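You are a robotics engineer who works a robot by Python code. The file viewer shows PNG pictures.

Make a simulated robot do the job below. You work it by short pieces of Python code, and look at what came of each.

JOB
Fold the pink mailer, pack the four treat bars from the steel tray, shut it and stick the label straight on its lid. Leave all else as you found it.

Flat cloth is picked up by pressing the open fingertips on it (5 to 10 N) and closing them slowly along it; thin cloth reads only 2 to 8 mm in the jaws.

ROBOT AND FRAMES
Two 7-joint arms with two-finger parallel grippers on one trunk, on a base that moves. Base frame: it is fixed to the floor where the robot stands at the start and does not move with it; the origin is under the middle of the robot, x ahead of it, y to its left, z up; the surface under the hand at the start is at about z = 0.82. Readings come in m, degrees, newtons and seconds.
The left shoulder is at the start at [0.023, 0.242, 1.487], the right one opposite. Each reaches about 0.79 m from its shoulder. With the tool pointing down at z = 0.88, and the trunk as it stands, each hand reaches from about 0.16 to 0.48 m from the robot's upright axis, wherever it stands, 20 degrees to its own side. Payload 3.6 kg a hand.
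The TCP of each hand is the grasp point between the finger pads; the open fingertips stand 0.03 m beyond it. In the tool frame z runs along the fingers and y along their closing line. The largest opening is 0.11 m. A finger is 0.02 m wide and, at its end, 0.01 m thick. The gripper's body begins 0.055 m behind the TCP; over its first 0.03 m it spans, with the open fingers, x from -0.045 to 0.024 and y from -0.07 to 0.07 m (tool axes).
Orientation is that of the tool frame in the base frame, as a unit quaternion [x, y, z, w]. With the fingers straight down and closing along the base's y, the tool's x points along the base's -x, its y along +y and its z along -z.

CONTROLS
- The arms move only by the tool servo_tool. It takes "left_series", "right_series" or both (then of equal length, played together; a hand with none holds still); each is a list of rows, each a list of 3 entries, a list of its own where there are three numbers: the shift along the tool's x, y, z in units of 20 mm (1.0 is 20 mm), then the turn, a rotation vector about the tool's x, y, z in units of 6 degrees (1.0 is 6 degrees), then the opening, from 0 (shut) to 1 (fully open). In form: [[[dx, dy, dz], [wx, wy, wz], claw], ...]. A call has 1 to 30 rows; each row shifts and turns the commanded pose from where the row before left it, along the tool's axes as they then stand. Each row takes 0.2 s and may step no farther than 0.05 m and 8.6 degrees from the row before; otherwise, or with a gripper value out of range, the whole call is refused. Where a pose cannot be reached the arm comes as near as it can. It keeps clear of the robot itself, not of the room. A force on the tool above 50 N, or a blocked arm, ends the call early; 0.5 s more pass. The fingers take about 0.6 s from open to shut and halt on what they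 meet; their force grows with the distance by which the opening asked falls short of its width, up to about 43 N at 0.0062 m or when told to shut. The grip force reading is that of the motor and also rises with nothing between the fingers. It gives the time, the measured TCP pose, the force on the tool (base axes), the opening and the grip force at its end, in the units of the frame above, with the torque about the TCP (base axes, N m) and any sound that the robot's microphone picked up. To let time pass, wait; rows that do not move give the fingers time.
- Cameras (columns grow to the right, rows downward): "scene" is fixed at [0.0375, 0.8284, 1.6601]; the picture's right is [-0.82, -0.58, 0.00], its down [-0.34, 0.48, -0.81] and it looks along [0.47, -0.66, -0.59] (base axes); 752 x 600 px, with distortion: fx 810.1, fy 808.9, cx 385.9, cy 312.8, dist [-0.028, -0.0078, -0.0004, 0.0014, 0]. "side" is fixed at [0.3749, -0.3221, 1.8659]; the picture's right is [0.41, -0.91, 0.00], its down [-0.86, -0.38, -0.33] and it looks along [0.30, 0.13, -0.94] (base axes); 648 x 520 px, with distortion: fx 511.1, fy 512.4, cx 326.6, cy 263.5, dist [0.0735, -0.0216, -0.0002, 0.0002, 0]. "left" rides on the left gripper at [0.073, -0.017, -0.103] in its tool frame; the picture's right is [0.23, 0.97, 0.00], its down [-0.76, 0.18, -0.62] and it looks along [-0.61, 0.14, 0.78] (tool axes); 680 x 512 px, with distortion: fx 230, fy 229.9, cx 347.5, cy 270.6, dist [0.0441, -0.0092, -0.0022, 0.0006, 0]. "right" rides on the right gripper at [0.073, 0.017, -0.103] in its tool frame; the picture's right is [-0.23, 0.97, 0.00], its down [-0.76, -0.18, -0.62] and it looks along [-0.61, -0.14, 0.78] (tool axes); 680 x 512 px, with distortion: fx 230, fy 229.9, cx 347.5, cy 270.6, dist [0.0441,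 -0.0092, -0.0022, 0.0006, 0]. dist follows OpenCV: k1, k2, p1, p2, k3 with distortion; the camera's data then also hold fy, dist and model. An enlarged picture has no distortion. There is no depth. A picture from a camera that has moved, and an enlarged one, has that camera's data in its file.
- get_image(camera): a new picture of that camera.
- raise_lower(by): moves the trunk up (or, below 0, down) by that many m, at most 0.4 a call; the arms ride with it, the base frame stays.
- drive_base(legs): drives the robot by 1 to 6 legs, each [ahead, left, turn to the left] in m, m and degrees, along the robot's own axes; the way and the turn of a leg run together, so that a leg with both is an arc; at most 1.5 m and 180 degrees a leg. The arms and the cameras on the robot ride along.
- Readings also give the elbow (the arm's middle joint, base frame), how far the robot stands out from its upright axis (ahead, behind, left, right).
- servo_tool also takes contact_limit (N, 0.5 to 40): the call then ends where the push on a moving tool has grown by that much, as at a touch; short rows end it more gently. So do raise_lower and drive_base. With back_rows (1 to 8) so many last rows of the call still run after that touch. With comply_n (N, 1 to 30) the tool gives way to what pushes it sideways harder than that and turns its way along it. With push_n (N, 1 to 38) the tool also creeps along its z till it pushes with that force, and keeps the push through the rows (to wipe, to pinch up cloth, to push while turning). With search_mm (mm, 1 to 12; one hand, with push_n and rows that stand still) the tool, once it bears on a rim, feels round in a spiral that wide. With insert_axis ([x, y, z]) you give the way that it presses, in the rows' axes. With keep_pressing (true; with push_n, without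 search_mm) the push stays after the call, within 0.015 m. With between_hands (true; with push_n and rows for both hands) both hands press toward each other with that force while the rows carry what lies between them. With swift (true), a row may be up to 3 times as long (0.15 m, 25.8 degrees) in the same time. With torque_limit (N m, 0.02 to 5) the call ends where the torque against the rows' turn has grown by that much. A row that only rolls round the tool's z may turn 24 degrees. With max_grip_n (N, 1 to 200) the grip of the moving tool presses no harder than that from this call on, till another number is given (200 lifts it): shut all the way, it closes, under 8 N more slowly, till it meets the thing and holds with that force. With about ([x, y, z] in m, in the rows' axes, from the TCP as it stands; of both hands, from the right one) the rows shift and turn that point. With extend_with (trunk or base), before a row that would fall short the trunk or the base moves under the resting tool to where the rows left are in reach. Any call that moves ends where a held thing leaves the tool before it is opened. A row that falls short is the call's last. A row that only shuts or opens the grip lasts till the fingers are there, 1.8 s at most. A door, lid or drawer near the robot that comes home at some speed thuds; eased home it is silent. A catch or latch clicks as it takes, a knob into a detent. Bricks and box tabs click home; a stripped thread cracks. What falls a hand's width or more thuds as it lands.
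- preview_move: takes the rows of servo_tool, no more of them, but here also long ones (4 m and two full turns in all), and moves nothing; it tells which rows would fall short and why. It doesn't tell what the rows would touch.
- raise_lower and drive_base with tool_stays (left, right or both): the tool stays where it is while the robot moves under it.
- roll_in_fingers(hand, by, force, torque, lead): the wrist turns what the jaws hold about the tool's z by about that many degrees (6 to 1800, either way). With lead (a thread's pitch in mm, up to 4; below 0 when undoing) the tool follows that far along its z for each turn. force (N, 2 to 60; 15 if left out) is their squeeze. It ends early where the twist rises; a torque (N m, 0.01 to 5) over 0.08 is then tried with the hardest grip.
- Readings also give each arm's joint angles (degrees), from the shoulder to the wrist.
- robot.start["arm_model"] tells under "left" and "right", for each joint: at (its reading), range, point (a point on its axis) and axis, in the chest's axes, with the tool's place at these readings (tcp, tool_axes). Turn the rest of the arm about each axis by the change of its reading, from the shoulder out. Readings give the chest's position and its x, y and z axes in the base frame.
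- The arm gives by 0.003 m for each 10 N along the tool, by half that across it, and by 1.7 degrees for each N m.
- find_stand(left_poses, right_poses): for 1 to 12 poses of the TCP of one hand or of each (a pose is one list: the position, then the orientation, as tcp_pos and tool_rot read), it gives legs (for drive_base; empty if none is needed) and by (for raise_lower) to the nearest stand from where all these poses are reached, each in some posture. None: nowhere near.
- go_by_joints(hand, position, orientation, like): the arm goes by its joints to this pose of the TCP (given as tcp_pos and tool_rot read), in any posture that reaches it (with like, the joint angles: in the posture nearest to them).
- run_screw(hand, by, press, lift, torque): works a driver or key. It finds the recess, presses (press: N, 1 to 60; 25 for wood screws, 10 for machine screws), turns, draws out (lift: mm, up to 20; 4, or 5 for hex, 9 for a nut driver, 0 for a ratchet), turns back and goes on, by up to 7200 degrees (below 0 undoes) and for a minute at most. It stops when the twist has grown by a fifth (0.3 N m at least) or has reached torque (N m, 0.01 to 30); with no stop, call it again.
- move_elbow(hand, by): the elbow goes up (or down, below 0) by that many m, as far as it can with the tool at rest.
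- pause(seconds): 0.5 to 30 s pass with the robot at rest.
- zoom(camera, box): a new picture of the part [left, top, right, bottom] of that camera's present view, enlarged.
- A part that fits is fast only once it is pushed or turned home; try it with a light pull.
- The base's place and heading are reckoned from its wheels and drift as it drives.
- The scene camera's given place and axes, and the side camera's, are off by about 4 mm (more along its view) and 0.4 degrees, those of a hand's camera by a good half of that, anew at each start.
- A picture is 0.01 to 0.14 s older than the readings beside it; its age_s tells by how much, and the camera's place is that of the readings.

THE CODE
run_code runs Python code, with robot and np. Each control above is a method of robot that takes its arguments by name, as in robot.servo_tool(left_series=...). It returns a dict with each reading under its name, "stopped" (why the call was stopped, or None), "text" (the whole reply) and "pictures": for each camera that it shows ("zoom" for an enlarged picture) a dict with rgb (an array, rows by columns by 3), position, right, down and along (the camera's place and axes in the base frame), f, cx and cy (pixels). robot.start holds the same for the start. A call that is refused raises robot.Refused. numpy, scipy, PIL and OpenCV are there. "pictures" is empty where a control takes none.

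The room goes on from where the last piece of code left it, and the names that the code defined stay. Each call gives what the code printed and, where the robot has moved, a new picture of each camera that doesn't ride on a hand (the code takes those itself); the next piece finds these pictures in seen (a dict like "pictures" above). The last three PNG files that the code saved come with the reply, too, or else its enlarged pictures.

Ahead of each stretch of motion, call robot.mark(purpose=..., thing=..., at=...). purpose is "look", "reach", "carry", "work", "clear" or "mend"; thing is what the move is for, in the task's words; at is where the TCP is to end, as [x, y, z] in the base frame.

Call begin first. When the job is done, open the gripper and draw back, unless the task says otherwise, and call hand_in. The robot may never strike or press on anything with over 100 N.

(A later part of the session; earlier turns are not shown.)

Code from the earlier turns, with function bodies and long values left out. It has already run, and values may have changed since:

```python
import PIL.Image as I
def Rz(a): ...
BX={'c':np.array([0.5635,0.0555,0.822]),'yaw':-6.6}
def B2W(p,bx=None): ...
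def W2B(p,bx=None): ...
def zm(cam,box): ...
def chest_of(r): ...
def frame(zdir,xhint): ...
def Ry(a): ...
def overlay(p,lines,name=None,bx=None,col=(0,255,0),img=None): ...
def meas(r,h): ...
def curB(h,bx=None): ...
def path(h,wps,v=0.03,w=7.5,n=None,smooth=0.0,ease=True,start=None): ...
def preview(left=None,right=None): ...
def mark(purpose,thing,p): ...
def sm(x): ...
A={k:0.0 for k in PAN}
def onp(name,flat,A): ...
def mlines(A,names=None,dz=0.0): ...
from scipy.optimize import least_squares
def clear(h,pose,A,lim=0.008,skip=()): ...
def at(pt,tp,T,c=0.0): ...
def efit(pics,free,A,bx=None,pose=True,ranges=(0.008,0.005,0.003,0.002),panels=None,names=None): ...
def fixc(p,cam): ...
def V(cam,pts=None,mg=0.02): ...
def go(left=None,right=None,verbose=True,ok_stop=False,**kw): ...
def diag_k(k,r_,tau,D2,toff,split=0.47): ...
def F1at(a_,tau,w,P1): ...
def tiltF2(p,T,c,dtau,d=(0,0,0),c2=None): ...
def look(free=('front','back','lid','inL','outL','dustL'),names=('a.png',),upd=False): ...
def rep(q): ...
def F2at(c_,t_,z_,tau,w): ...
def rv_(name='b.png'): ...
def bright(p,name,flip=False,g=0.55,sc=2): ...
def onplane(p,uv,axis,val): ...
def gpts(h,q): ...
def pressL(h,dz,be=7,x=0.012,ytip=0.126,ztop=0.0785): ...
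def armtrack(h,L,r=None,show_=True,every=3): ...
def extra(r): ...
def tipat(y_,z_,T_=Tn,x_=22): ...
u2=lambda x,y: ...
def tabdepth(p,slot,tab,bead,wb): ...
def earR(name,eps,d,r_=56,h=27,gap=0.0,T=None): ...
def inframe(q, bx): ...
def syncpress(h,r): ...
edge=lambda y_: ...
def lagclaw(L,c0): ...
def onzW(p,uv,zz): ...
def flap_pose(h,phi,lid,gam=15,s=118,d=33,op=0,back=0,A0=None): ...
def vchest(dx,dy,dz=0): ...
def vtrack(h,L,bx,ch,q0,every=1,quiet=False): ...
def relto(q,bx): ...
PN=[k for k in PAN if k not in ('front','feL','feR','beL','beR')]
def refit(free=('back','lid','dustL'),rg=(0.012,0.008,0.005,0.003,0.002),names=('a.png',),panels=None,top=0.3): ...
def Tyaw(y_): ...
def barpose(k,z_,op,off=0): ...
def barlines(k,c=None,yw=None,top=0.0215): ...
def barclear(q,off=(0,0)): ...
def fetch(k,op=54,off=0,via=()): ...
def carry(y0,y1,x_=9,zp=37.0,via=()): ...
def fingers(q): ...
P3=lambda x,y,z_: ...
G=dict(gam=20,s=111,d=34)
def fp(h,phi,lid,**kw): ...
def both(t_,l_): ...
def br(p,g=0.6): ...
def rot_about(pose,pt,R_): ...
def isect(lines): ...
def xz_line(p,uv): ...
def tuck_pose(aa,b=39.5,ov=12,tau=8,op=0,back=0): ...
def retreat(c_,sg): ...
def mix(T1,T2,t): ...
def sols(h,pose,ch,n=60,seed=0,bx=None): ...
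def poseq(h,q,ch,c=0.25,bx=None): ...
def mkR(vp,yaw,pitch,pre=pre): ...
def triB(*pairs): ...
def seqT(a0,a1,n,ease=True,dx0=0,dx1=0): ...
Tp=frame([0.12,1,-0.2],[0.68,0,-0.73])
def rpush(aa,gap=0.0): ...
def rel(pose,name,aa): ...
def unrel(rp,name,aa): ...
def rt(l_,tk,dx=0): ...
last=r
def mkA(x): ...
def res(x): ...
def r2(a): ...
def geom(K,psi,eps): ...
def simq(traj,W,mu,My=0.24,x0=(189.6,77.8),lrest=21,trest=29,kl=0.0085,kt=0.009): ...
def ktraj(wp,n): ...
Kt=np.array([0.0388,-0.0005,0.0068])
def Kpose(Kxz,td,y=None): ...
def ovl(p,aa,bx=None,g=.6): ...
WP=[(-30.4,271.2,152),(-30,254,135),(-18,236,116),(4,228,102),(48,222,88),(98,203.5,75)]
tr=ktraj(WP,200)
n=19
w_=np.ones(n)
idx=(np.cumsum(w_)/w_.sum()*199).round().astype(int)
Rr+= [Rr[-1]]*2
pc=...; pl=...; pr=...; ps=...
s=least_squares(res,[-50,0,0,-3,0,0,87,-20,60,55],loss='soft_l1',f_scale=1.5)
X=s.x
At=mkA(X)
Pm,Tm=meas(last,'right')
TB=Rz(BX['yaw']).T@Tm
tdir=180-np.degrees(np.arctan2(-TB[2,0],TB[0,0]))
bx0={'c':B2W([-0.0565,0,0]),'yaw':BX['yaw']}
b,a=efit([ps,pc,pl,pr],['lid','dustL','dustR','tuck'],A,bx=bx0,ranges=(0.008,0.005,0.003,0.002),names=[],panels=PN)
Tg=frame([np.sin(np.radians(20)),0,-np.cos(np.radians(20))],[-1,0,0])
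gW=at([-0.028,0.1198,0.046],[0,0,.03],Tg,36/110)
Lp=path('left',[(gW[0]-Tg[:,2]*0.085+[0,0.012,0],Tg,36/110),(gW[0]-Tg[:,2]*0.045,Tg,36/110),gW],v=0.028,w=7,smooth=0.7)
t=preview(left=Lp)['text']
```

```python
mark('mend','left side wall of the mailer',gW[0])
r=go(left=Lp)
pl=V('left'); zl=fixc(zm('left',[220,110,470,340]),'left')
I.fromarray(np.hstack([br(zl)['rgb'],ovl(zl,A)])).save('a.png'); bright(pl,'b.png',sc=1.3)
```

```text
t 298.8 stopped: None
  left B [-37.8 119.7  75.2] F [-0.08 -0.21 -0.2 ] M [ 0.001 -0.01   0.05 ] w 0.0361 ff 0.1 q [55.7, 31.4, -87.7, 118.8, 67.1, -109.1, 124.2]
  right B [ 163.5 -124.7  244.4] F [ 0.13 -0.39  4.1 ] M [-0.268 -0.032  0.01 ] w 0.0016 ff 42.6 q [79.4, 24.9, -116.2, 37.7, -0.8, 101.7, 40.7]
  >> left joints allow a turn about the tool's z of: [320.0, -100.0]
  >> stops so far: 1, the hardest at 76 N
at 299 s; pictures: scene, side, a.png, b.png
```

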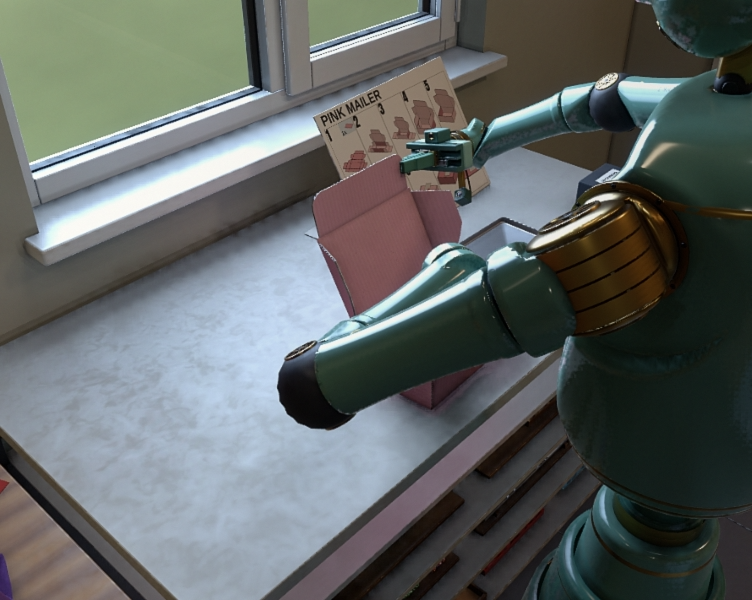

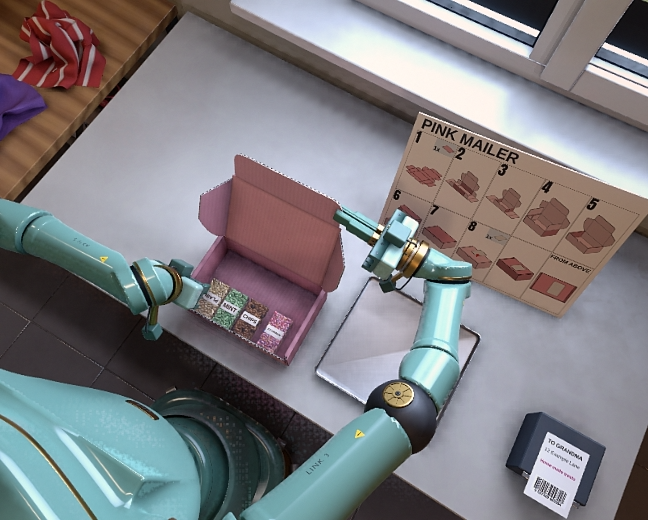

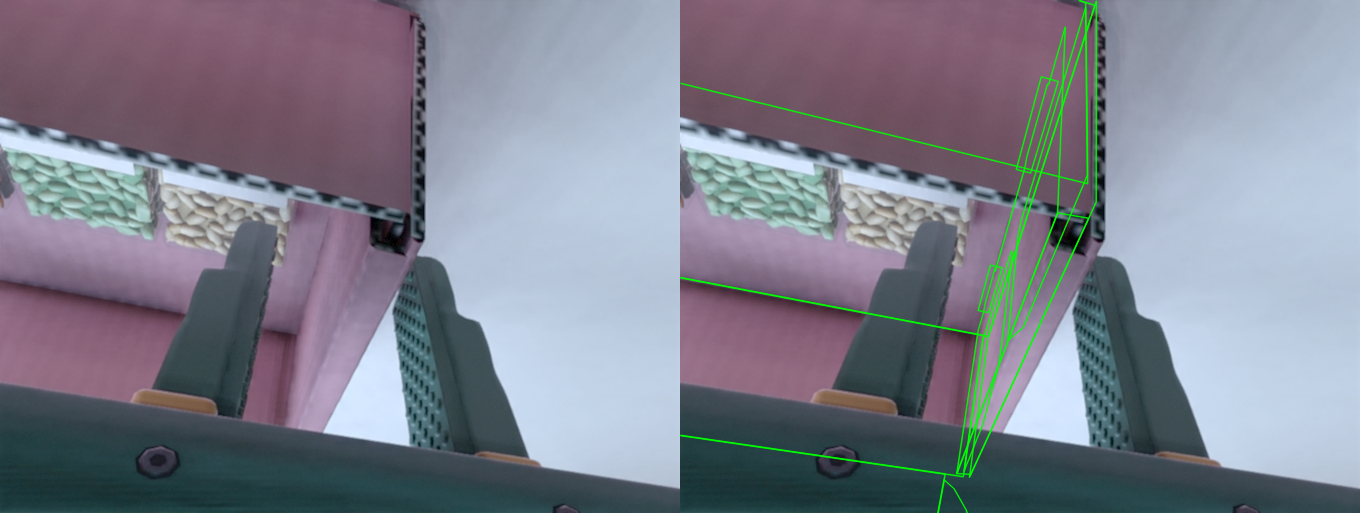

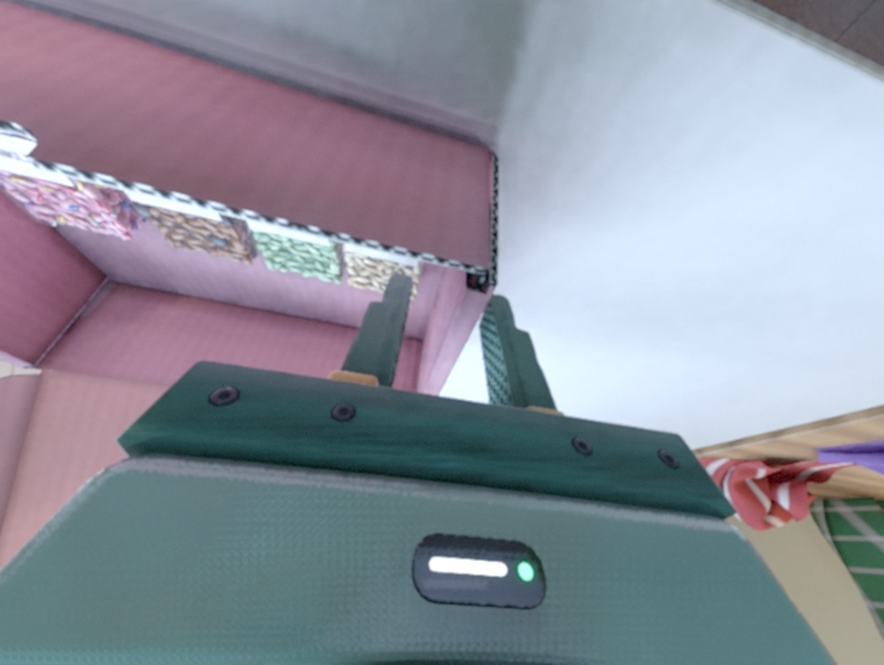

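```python
c_=curB('left')
r=go(left=[(c_[0],c_[1],0.0)],max_grip_n=26)
assert r['left_gripper_width']>0.004
cr=curB('right'); Kc=cr[0]+cr[1]@Kt; tdc=180-np.degrees(np.arctan2(-cr[1][2,0],cr[1][0,0])); print(Kc*1000,tdc)
Hh=np.array([0.0825,0.0735]); psi0=np.degrees(np.arctan2(*(Kc[[0,2]]-Hh)[::-1])); Rl=np.linalg.norm(Kc[[0,2]]-Hh); print(psi0,Rl)
def Kp2(Kxz,td,c=0.0):
    T=Ry(-(td-tdc))@cr[1]; return (np.array([Kxz[0],Kc[1],Kxz[1]])-T@Kt,T,c)
Rr=[]
for t in (0.12,0.35,0.6,0.85,1.0):
    psi=psi0+(80-psi0)*t; Rr.append(Kp2(Hh+(Rl+0.0007*t)*np.array([np.cos(np.radians(psi)),np.sin(np.radians(psi))]),tdc+(96-tdc)*t))
print([(q[0]*1000).round(1) for q in Rr])
mark('mend','lid of the mailer',Rr[-1][0])
r=go(right=Rr)
e=Rr[-1]; waitR=(np.array([0.07,-0.225,0.2]),Tp,0.0)
Rp=[(e[0],e[1],26/110)]+path('right',[(e[0]-e[1][:,2]*0.035,e[1],26/110),(np.array([0.09,-0.215,0.245]),mix(e[1],Tp,0.4),10/110),waitR],v=0.025,w=7.5,smooth=0.7,start=(e[0],e[1],26/110))
aa=dict(A,lid=-7.5,tuck=16)
print([clear('right',q,aa,0.015) for q in Rp])
t=preview(right=Rp)['text']
if 'every row' in t:
    mark('clear','tuck flap of the lid',waitR[0])
    r=go(right=Rp)
    Pc=[[-.1,.16,0],[-.1,-.16,0],[.2,.16,0],[.2,-.16,0],[.16,.16,.3],[.16,-.16,.3],[-.1,.16,.15]]
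    pl=V('left'); pr=V('right'); ps=V('side',Pc,0.005); pc=V('scene',Pc,0.005)
    I.fromarray(np.hstack([ovl(pl,aa),ovl(pr,aa)])).save('a.png'); I.fromarray(ovl(ps,aa)).save('b.png'); I.fromarray(ovl(pc,aa)).save('c.png')
```

```text
t 300.2 stopped: None
  left B [-36.8 120.1  75.4] F [-1.39  3.5   0.2 ] M [ 0.07   0.006 -0.01 ] w 0.0089 ff 27.4 q [55.7, 31.5, -87.7, 118.8, 67.4, -109.2, 124.1]
  right B [ 163.6 -124.6  244.9] F [ 2.54 -0.39  5.4 ] M [-0.254 -0.081  0.02 ] w 0.0016 ff 43.1 q [79.4, 24.9, -116.2, 37.5, -0.8, 101.9, 40.6]
  >> left joints allow a turn about the tool's z of: [320.0, -100.0]
  >> stops so far: 1, the hardest at 76 N
[ 154.711 -112.956  203.5  ] 74.97777021293219
60.949172533952925 0.14870921229270556
[array([ 157.1, -125.1,  243.1]), array([ 143.7, -125.1,  248.4]), array([ 128.7, -125.1,  253.1]), array([ 113.4, -125.1,  256.5]), array([ 104. , -125.1,  257.9])]
t 301.7 stopped: None
  left B [-37.  120.   75.2] F [-1.66  3.07  0.1 ] M [0.067 0.036 0.02 ] w 0.0089 ff 27.1 q [55.6, 31.5, -87.8, 118.6, 67.2, -109.0, 124.0]
  right B [ 104.  -125.2  261.8] F [ 0.51 -3.77  6.4 ] M [-0.   -0.12 -0.06] w 0.0016 ff 43.2 q [82.8, 39.2, -113.5, 66.0, -0.5, 87.9, 20.5]
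  >> right joints allow a turn about the tool's z of: [170.0, -220.0]
  >> stops so far: 1, the hardest at 76 N
[{'f+/tuck': np.float64(13.4), 'f-/tuck': np.float64(9.5)}, {'f+/tuck': np.float64(13.4), 'f-/tuck': np.float64(9.6)}, {}, {}, {}, {}, {}, {}, {}, {}]
every row is in reach
t 304.8 stopped: None
  left B [-36.7 118.6  73.5] F [ 0.44 -0.47 -0.2 ] M [-0.044 -0.074  0.02 ] w 0.0089 ff 27.2 q [55.5, 31.5, -87.7, 118.6, 66.6, -108.6, 123.9]
  right B [  69.  -224.5  199.9] F [-1.14  0.41  1.2 ] M [-0.01  -0.001 -0.03 ] w 0.0 ff 29.8 q [82.1, 55.9, -112.3, 75.2, -14.9, 74.0, -7.1]
  >> right joints allow a turn about the tool's z of: [190.0, -180.0]
  >> stops so far: 1, the hardest at 76 N
at 305 s; pictures: scene, side, a.png, b.png, c.png
```

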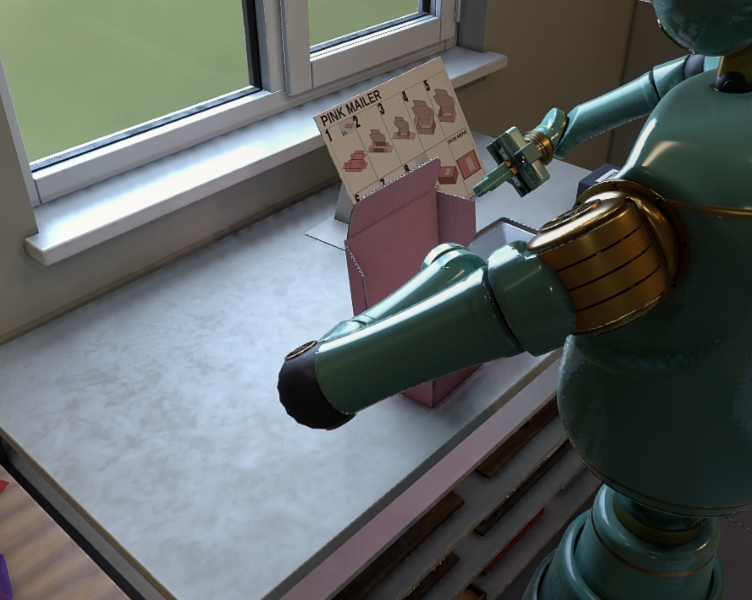

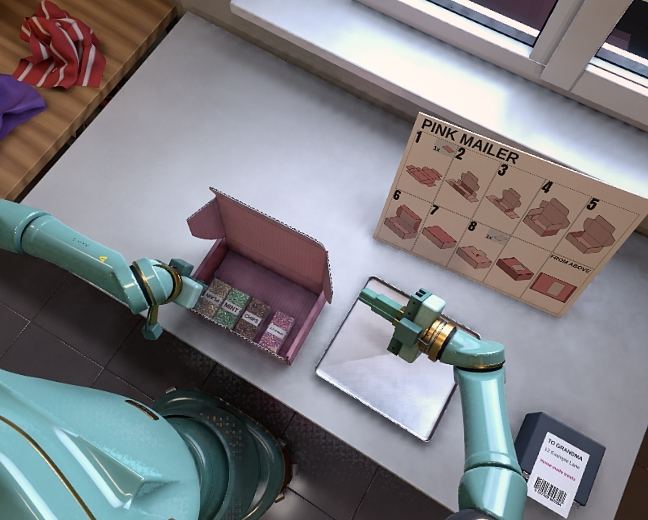

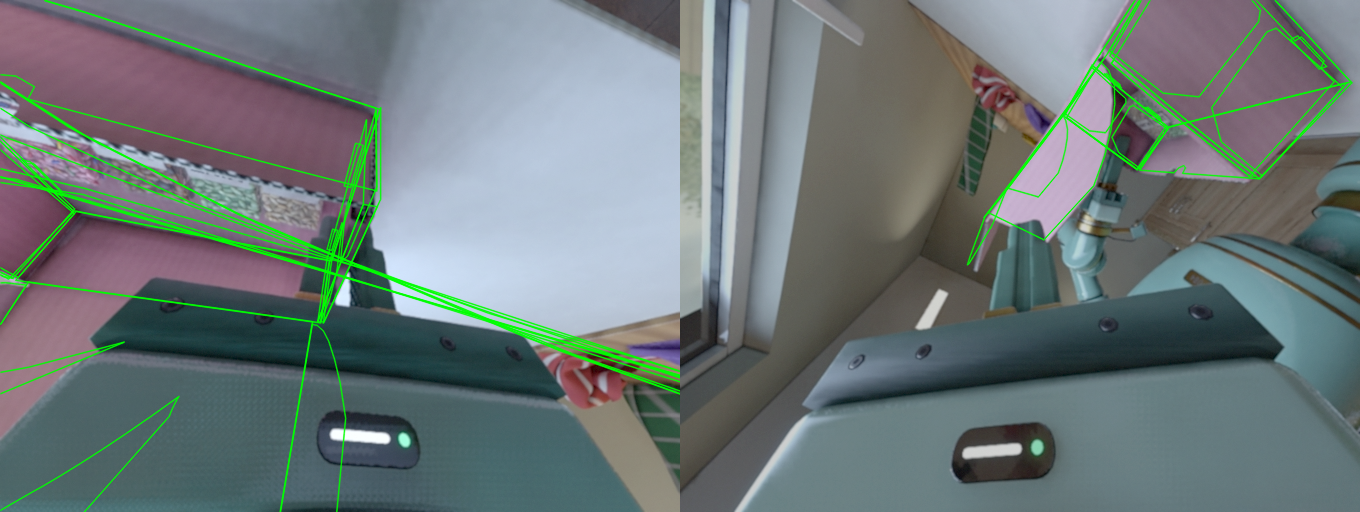

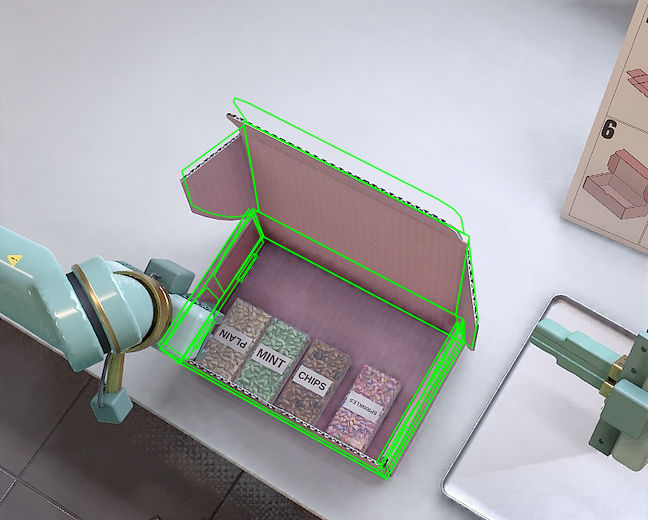

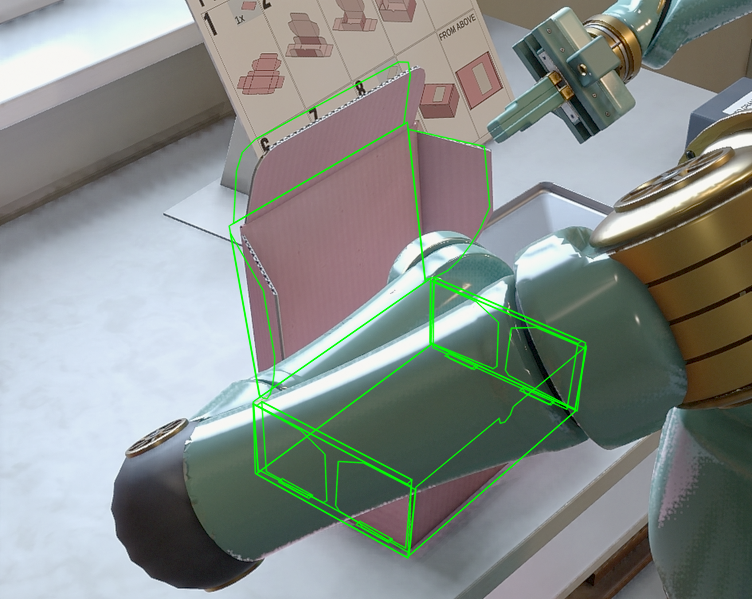

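```python
A.update(lid=-5,tuck=23)
def tiltA(e,aa=None):
    R0=Ry(e); G_=np.array([0.0795,0,0]); return dict(aa or A,R0=R0,t0=G_-R0@G_)
def ovl(p,aa,bx=None,g=.6):
    ls=[]
    for l in mlines(aa):
        for i in range(len(l)-1):
            sg=l[i:i+2]; W=B2W(sg,bx)-p['position']; d=W@p['along']
            if d.min()>0.02 and (np.linalg.norm(W,axis=1)/d).max()<2.3: ls.append(sg)
    return overlay(br(p,g),ls,bx=bx)
zr=fixc(zm('right',[400,0,680,210]),'right')
for e in (0,1,2,3,4):
    print(e,end=' '); b,a=efit([ps,pc,pl,zr],['lid','tuck','dustL','dustR'],tiltA(e),ranges=(0.005,0.003,0.002),names=[],panels=PN)
    if e==2: b2,a2=b,a
I.fromarray(np.hstack([br(zr)['rgb'],ovl(zr,a2,b2)])).save('a.png'); I.fromarray(ovl(pl,a2,b2)).resize((1020,768)).save('b.png')
```

```text
0 shift [ 3.8 -2.5] dyaw 0.61 {'lid': -2.9, 'tuck': 18.7, 'dustL': 64.5, 'dustR': 53.1} n 273 med 0.53
1 shift [ 2.1 -2.3] dyaw 0.49 {'lid': -2.1, 'tuck': 18.9, 'dustL': 64.7, 'dustR': 52.7} n 271 med 0.64
2 shift [-0.1 -1.8] dyaw 0.26 {'lid': -1.6, 'tuck': 19.6, 'dustL': 65.2, 'dustR': 51.9} n 273 med 0.6
3 shift [ 1.2 -2.5] dyaw 0.56 {'lid': 0.8, 'tuck': 17.5, 'dustL': 64.7, 'dustR': 53.2} n 278 med 0.66
4 shift [ 0.7 -2.4] dyaw 0.56 {'lid': 2.0, 'tuck': 17.3, 'dustL': 65.1, 'dustR': 53.4} n 282 med 0.73
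at 305 s; pictures: a.png, b.png
```

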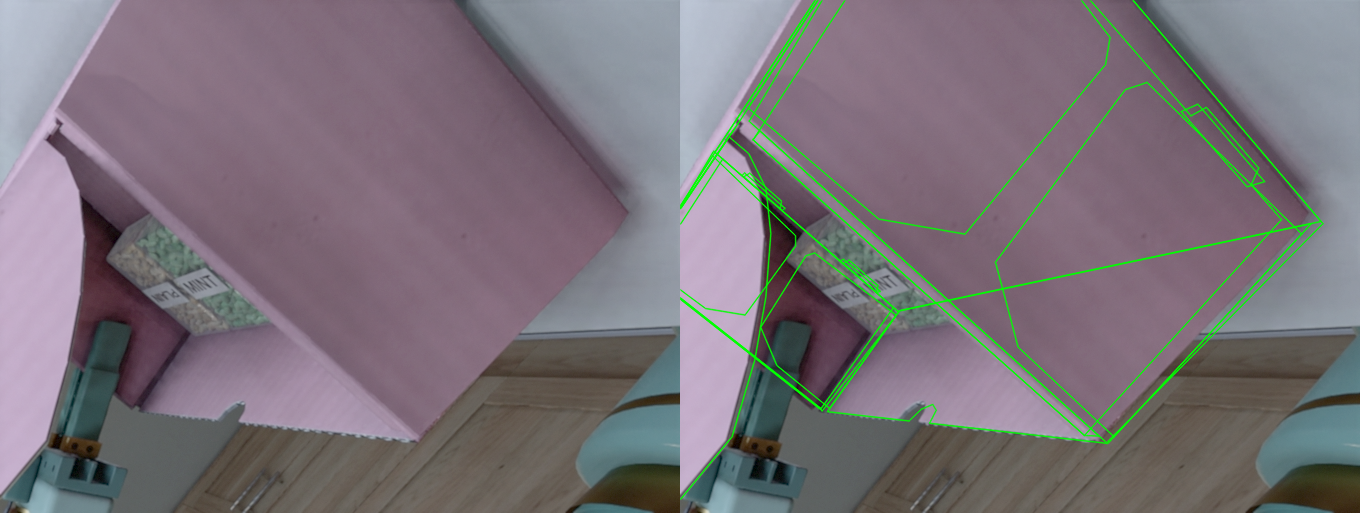

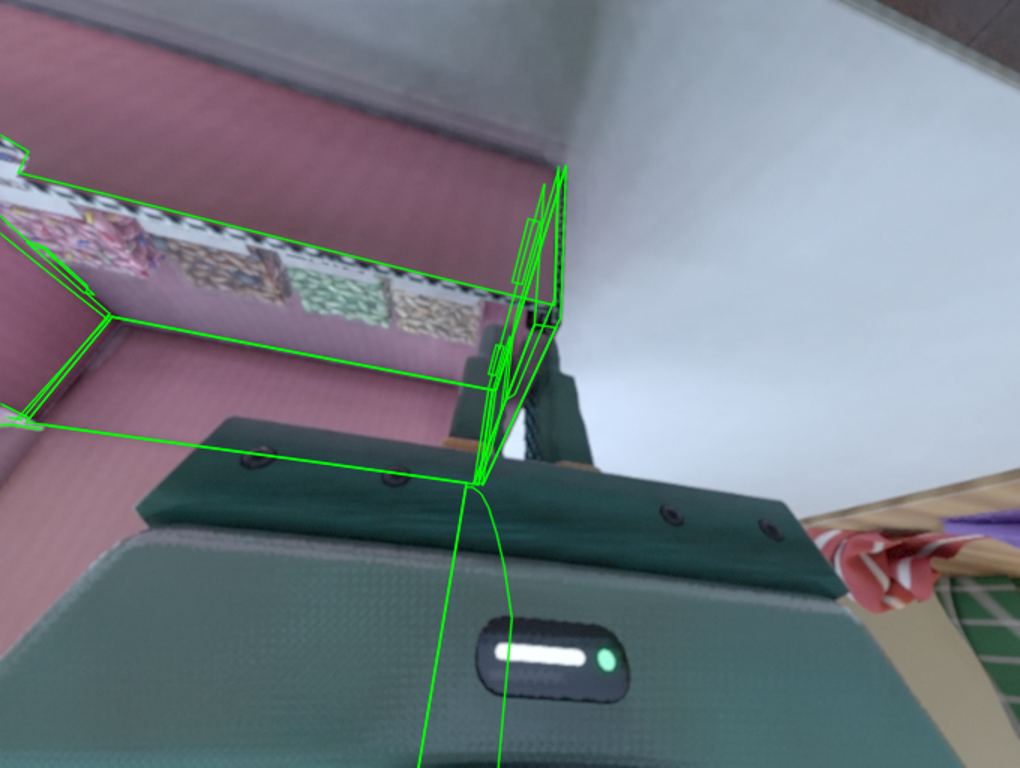

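```python
BX.update({'c':B2W([0.001,-0.002,0]),'yaw':BX['yaw']+0.4}); A.update(lid=-1.8,tuck=19,dustL=65,dustR=53)
cW=curB('left'); Gp=np.array([0.0812,0,-0.001])
def rock(e,dx=0,dz=0):
    p,T,c=rot_about(cW,Gp,Ry(e)); return (p+[dx/1000,0,dz/1000],T,0.0)
Lk=[rock(e,dx) for e,dx in [(2,1),(7,5),(13,10),(19,15),(24,19),(27,21),(29,22),(30,22)]]; Lk+=[Lk[-1]]*2
t=preview(left=Lk)['text']
mark('mend','treat bars in the mailer',Lk[-1][0])
if 'every row' in t:
    r=go(left=Lk); extra(r)
    pl=V('left'); ps=V('side',Pc,0.005); bright(pl,'a.png',sc=1.3); I.fromarray(br(ps)['rgb']).save('b.png')
```

```text
every row is in reach
t 306.8 stopped: None
  left B [ 38.6 121.  124.4] F [ 0.25 -0.68 -0.9 ] M [ 0.107  0.048 -0.04 ] w 0.0089 ff 27.0 q [69.6, 23.8, -79.3, 87.2, 113.9, -114.4, 101.5]
  right B [  66.9 -222.9  199.6] F [-0.52  0.26 -0.7 ] M [-0.01  -0.001 -0.02 ] w 0.0 ff 29.7 q [82.1, 55.8, -112.4, 75.0, -14.9, 74.1, -7.1]
  >> left joints allow a turn about the tool's z of: [290.0, -100.0]
  >> stops so far: 1, the hardest at 76 N
['stops so far: 1, the hardest at 76 N']
at 307 s; pictures: scene, side, a.png, b.png
```

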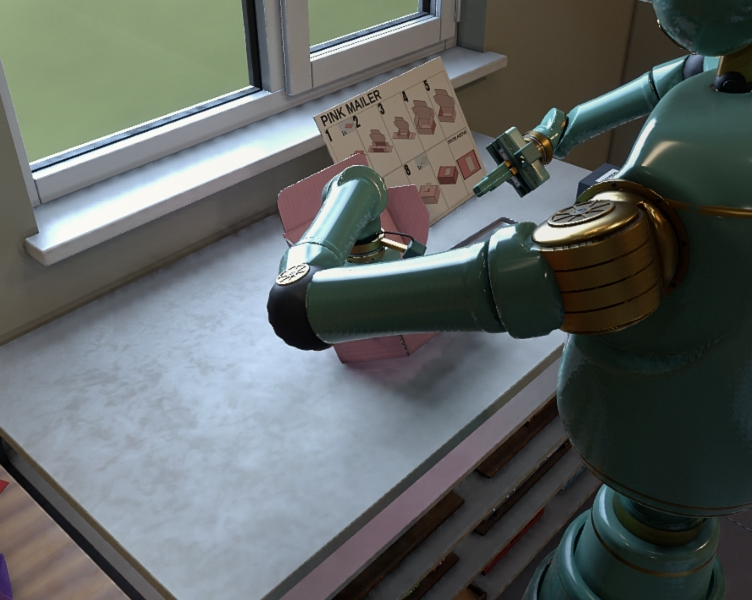

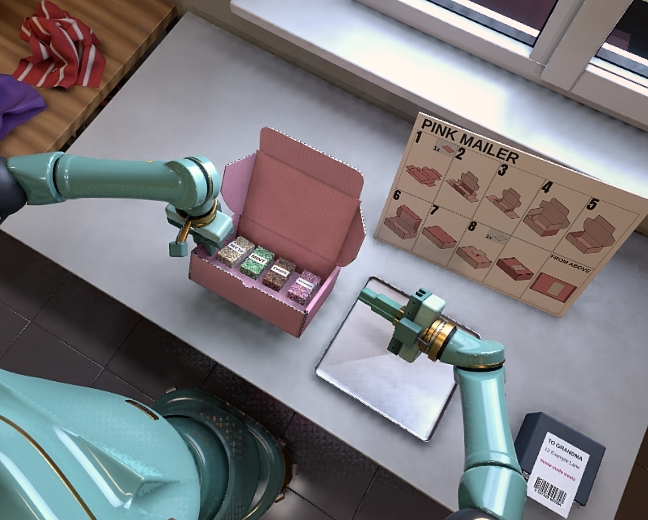

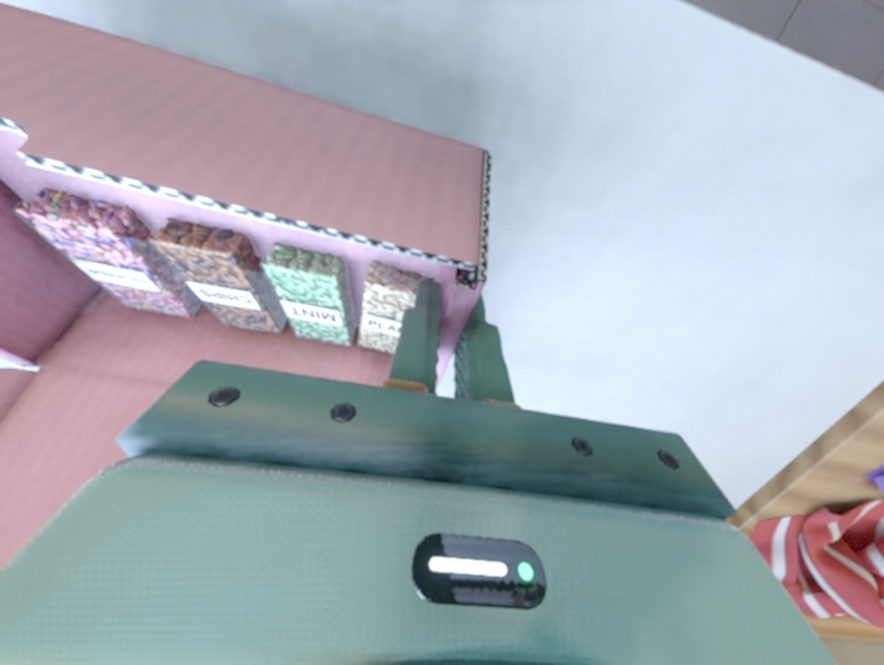

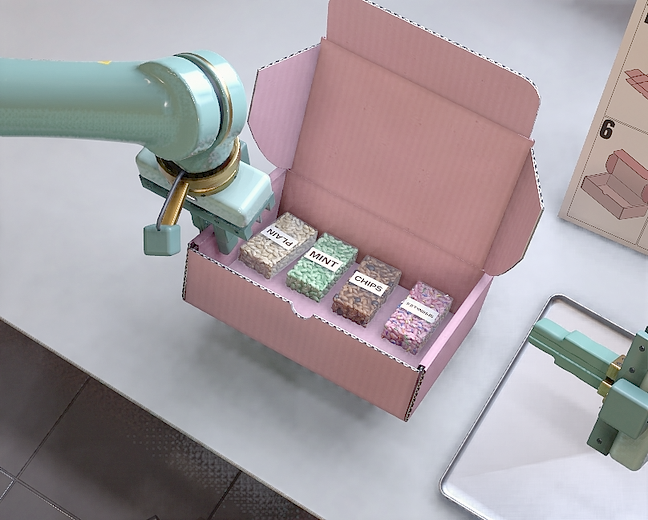

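```python
Lk=[rock(e,dx) for e,dx in [(28,25),(23,32),(17,40),(11,48),(5,55),(1,59),(-1.2,61),(-1.9,61)]]
mark('carry','mailer',Lk[-1][0])
r=go(left=Lk); extra(r)
bx0={'c':B2W([0.061,0,0]),'yaw':BX['yaw']}; BX.update(bx0)
Pc=[[-.1,.16,0],[-.1,-.16,0],[.12,.16,0],[.12,-.16,0],[.1,.16,.3],[.1,-.16,.3],[-.1,.16,.1]]
pl=V('left'); pr=V('right'); ps=V('side',Pc,0.005); pc=V('scene',Pc,0.005)
b,a=efit([ps,pc,pl,pr],['lid','tuck','dustL','dustR'],A,ranges=(0.008,0.005,0.003,0.002),names=[],panels=PN); BX.update(b); A.update(a)
pb=V('side',[[-.085,.125,.075],[-.085,-.125,.075],[.085,.125,.075],[.085,-.125,.075],[.085,-.125,0],[.085,.125,0]],0.002)
I.fromarray(np.hstack([ovl(pl,A),ovl(pr,A)])).save('a.png'); I.fromarray(ovl(ps,A)).save('b.png'); bright(pb,'c.png',g=.7)
```

```text
t 308.7 stopped: None
  left B [ 22.6 120.9  70.4] F [-0.44  0.57  0.6 ] M [-0.049 -0.014 -0.04 ] w 0.0089 ff 27.0 q [57.1, 29.8, -84.3, 108.2, 64.6, -100.9, 112.8]
  right B [  66.8 -222.8  199.7] F [ 0.32 -0.28  0.2 ] M [ 0.    0.   -0.02] w 0.0 ff 30.3 q [82.1, 55.8, -112.4, 75.0, -14.9, 74.1, -7.1]
  >> left joints allow a turn about the tool's z of: [310.0, -110.0]
  >> stops so far: 1, the hardest at 76 N
['stops so far: 1, the hardest at 76 N']
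shift [ 0.1 -0.3] dyaw 0.15 {'lid': -1.3, 'tuck': 17.9, 'dustL': 63.6, 'dustR': 53.5} n 364 med 0.63
at 309 s; pictures: scene, side, a.png, b.png, c.png
```

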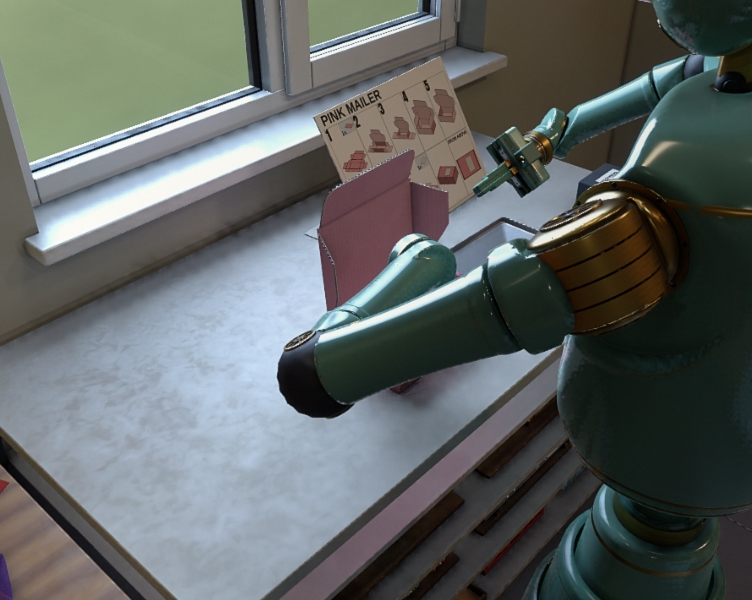

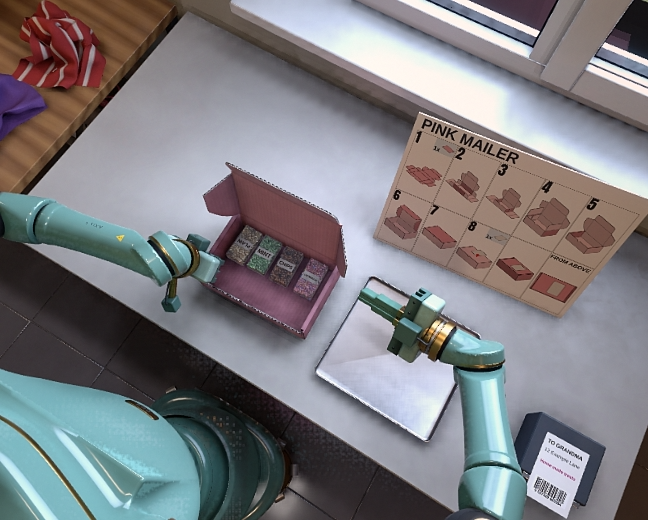

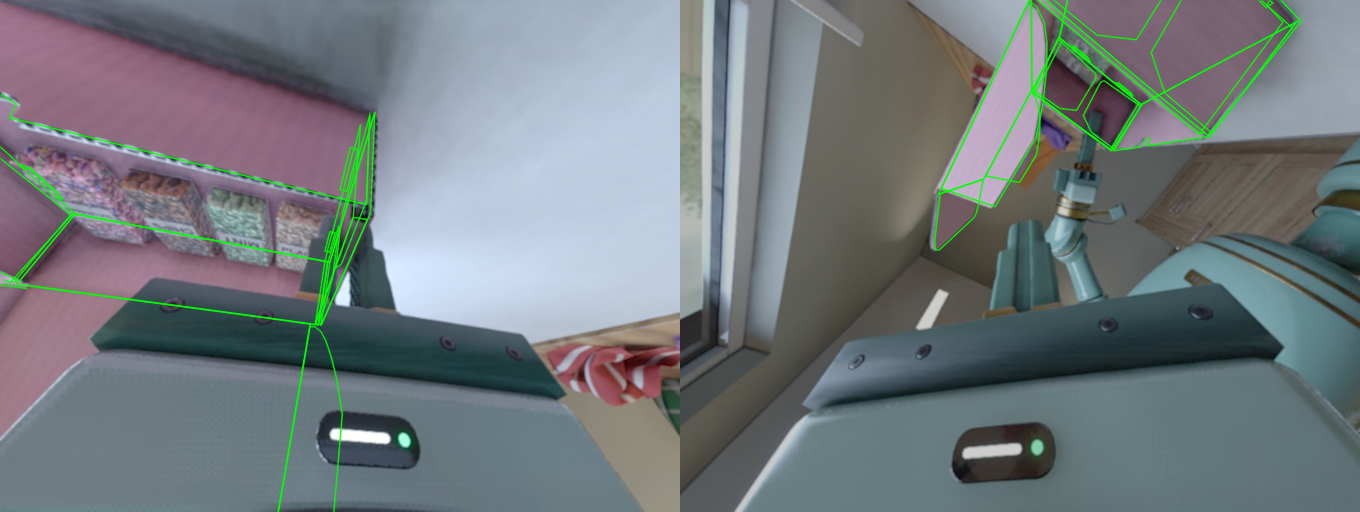

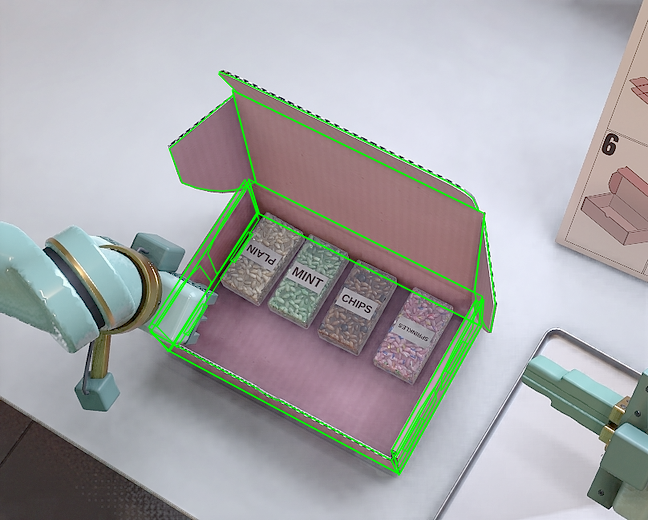

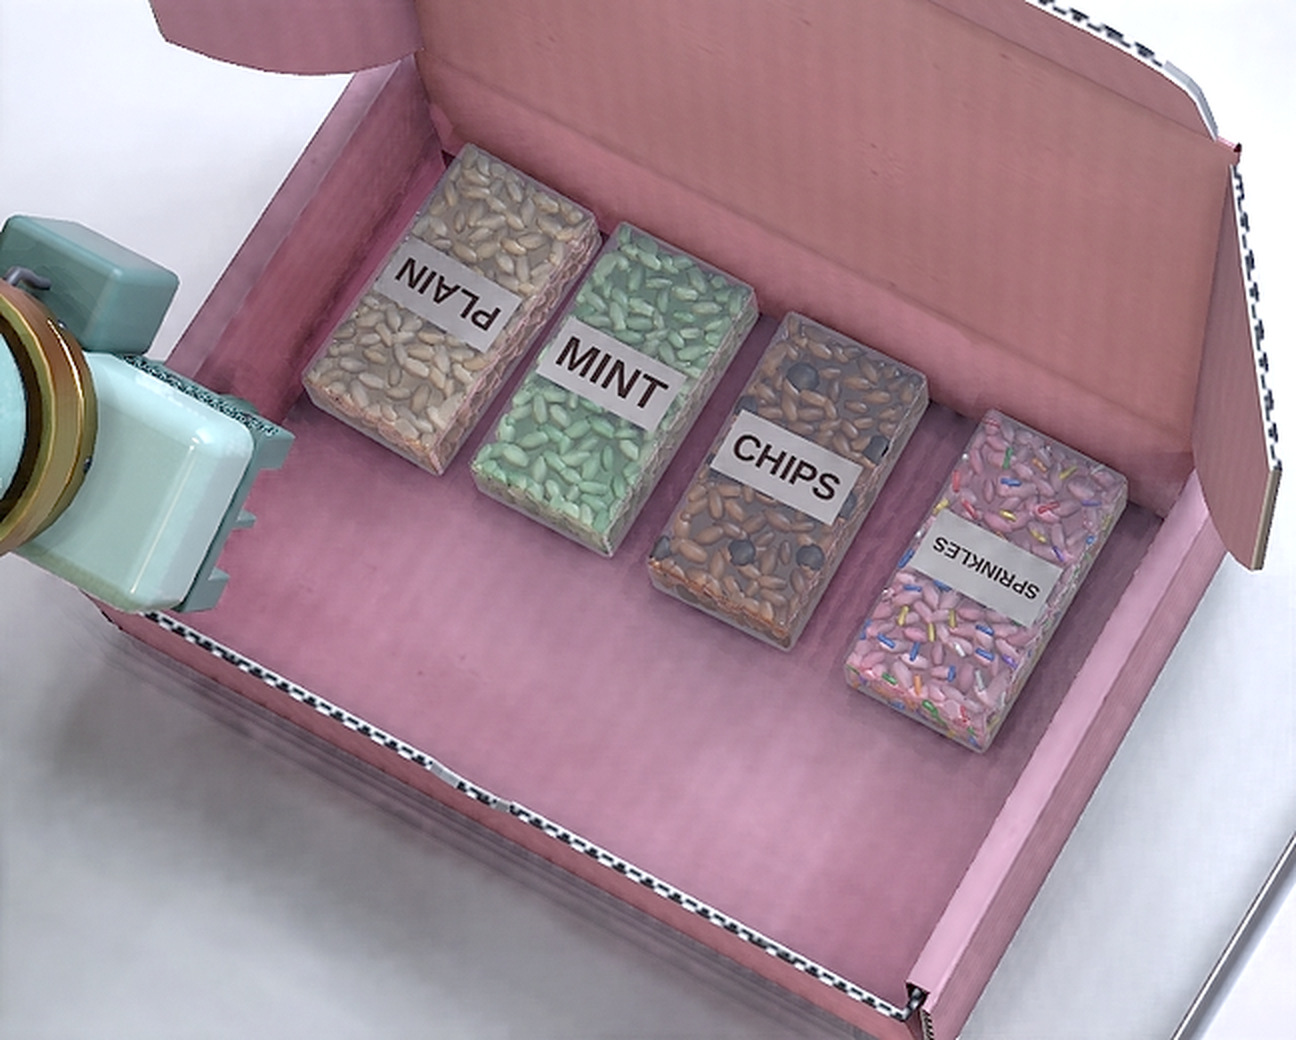

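```python
print([onplane(pb,np.array(uv)/2,2,23.5).round(1) for uv in [(303,378),(467,143),(1128,480),(985,738)]])
G.update(gam=28,s=111,d=35)
cW=curB('left'); gL=fp('left',A['dustL'],A['lid'],op=26)[0]
def bk(d): return fp('left',A['dustL'],A['lid'],op=26,back=d)[0]
Lp=[(cW[0],cW[1],30/110)]+path('left',[(cW[0]-cW[1][:,2]*0.045,cW[1],30/110),(np.array([-0.03,0.135,0.2]),mix(cW[1],gL[1],0.55),26/110),(bk(52)[0]+[-0.012,0,-0.004],gL[1],26/110),bk(34),gL],v=0.028,w=7,smooth=0.6,start=(cW[0],cW[1],30/110))
for q in Lp: print((q[0]*1000).round(0),round(q[2]*110),sorted([(k,float(v)) for k,v in clear('left',q,A,0.02).items()],key=lambda k:k[1])[:3])
p1=rpush(A,0.003)
Rp=path('right',[(p1[0]-Tp[:,2]*0.025,Tp,0),p1],v=0.018,w=7,smooth=0.6)
Rp=[curB('right')]*(len(Lp)-len(Rp))+Rp
print([(q[0]*1000).round(0) for q in Rp[-7:]],clear('right',p1,A,0.02))
t=preview(left=Lp,right=Rp)['text']
# rest of the plan, for reach
ch=chest_of(last)
seqL=[fp('left',p_,l_)[0] for p_,l_ in [(75,0),(85,0),(95,2),(95,15),(95,30),(95,44)]]
o=vtrack('left',Lp+seqL,BX,ch,last['left_joint angles'],every=4); print(clear('left',seqL[-1],dict(A,lid=44,dustL=95),0.025),round(gpts('left',seqL[-1])[:,2].min()*1000))
```

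```text
[array([ -0.7, 109.4,  23.5]), array([ 77.3, 106.1,  23.5]), array([ 76.6, -95.4,  23.5]), array([ -2. , -95.9,  23.5])]
[-41. 122.  70.] 30 [('f-/inL', 7.8), ('f-/topL', 9.2), ('f-/feL', 11.2)]
[-46. 123.  83.] 30 [('f-/inL', 7.7), ('f-/topL', 9.1), ('f-/feL', 11.2)]
[-54. 123. 108.] 30 [('f-/inL', 7.7), ('f-/topL', 9.1), ('f-/feL', 12.7)]
[-51. 126. 133.] 29 []
[-43. 129. 158.] 28 []
[-35. 133. 184.] 27 []
[-23. 136. 207.] 26 []
[ -7. 140. 228.] 26 [('f+/dustL', 16.9)]
[ 10. 143. 247.] 26 []
[ 29. 142. 247.] 26 [('f+/dustL', 16.9), ('f-/dustL', 19.3)]
[ 43. 137. 225.] 26 [('f+/dustL', 11.3), ('f-/dustL', 11.3)]
[ 48. 134. 213.] 26 [('f+/dustL', 11.3), ('f-/dustL', 11.3)]
[array([   6., -223.,  200.]), array([  13., -220.,  200.]), array([  29., -214.,  200.]), array([  44., -208.,  201.]), array([  56., -200.,  200.]), array([  61., -186.,  198.]), array([  62., -178.,  196.])] {'f+/dustR': np.float64(3.0), 'f-/dustR': np.float64(6.7)}
every row is in reach
  0 [  57.   30.  -84.  108.   64. -100.  112.] err 0.0 margin 36 body 181 elbow [-185.  401.  277.]
  4 [  65.   35.  -80.  120.   78. -108.  110.] err 0.0 margin 24 body 175 elbow [-171.  425.  319.]
  8 [  74.   39.  -70.  115.   92. -102.   81.] err 0.0 margin 29 body 234 elbow [-164.  445.  365.]
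  12 [  71.   32.  -72.  106.   83. -102.   88.] err 0.0 margin 38 body 244 elbow [-152.  411.  345.]
  16 [  63.   28.  -93.  122.   44. -122.  141.] err 0.0 margin 22 body 106 elbow [-167.  389.  295.]
  17 [  57.   26. -103.  119.   23. -126.  149.] err 0.0 margin 23 body 70 elbow [-185.  382.  265.]
{'f+/lid': np.float64(24.6), 'f+/dustL': np.float64(0.0), 'f-/lid': np.float64(23.7), 'f-/dustL': np.float64(0.0), 'body/tuck': np.float64(13.5)} 82
at 309 s; pictures: scene, side
```

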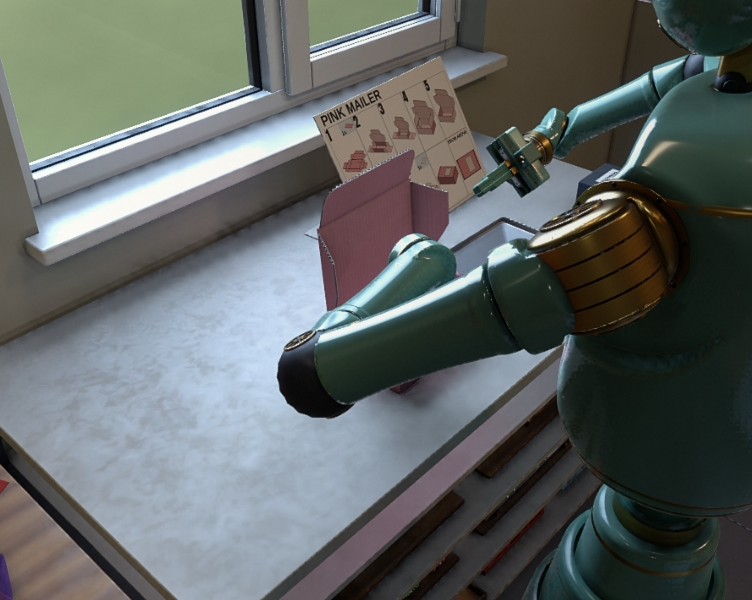

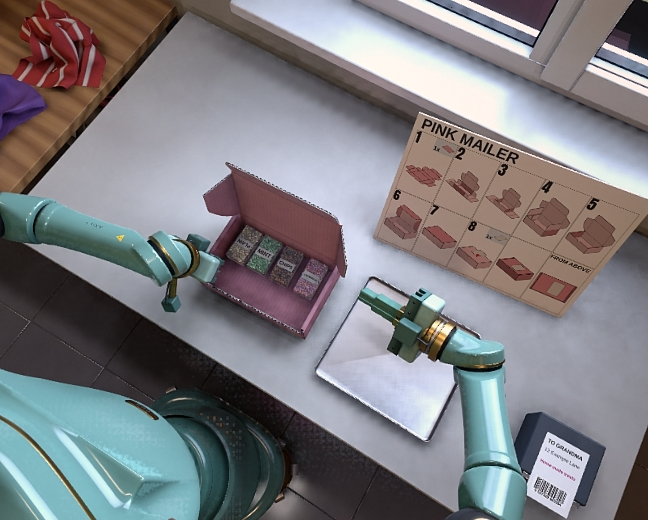

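```python
pz=V('side',[[-.02,.125,.0],[.08,.125,.0],[-.02,.06,.02],[.08,.06,.02],[.03,.125,.075]],0.003)
bright(pz,'a.png',g=.6)
zl=fixc(zm('left',[255,170,375,280]),'left'); bright(zl,'b.png',g=.6,sc=1.5)
print([onplane(pb,np.array(uv)/2,2,23.5).round(1) for uv in [(303,378),(436,455),(600,215),(467,143)]])
print([onplane(pb,np.array(uv)/2,2,1.5).round(1) for uv in [(443,157),(290,410),(305,398),(440,476)]])
```

```text
[array([ -0.7, 109.4,  23.5]), array([-2.6, 67.4, 23.5]), array([76.2, 64. , 23.5]), array([ 77.3, 106.1,  23.5])]
[array([ 77.3, 117.6,   1.5]), array([ -5.1, 115.5,   1.5]), array([ -0.3, 113.8,   1.5]), array([-2.2, 70.4,  1.5])]
at 309 s; pictures: a.png, b.png
```

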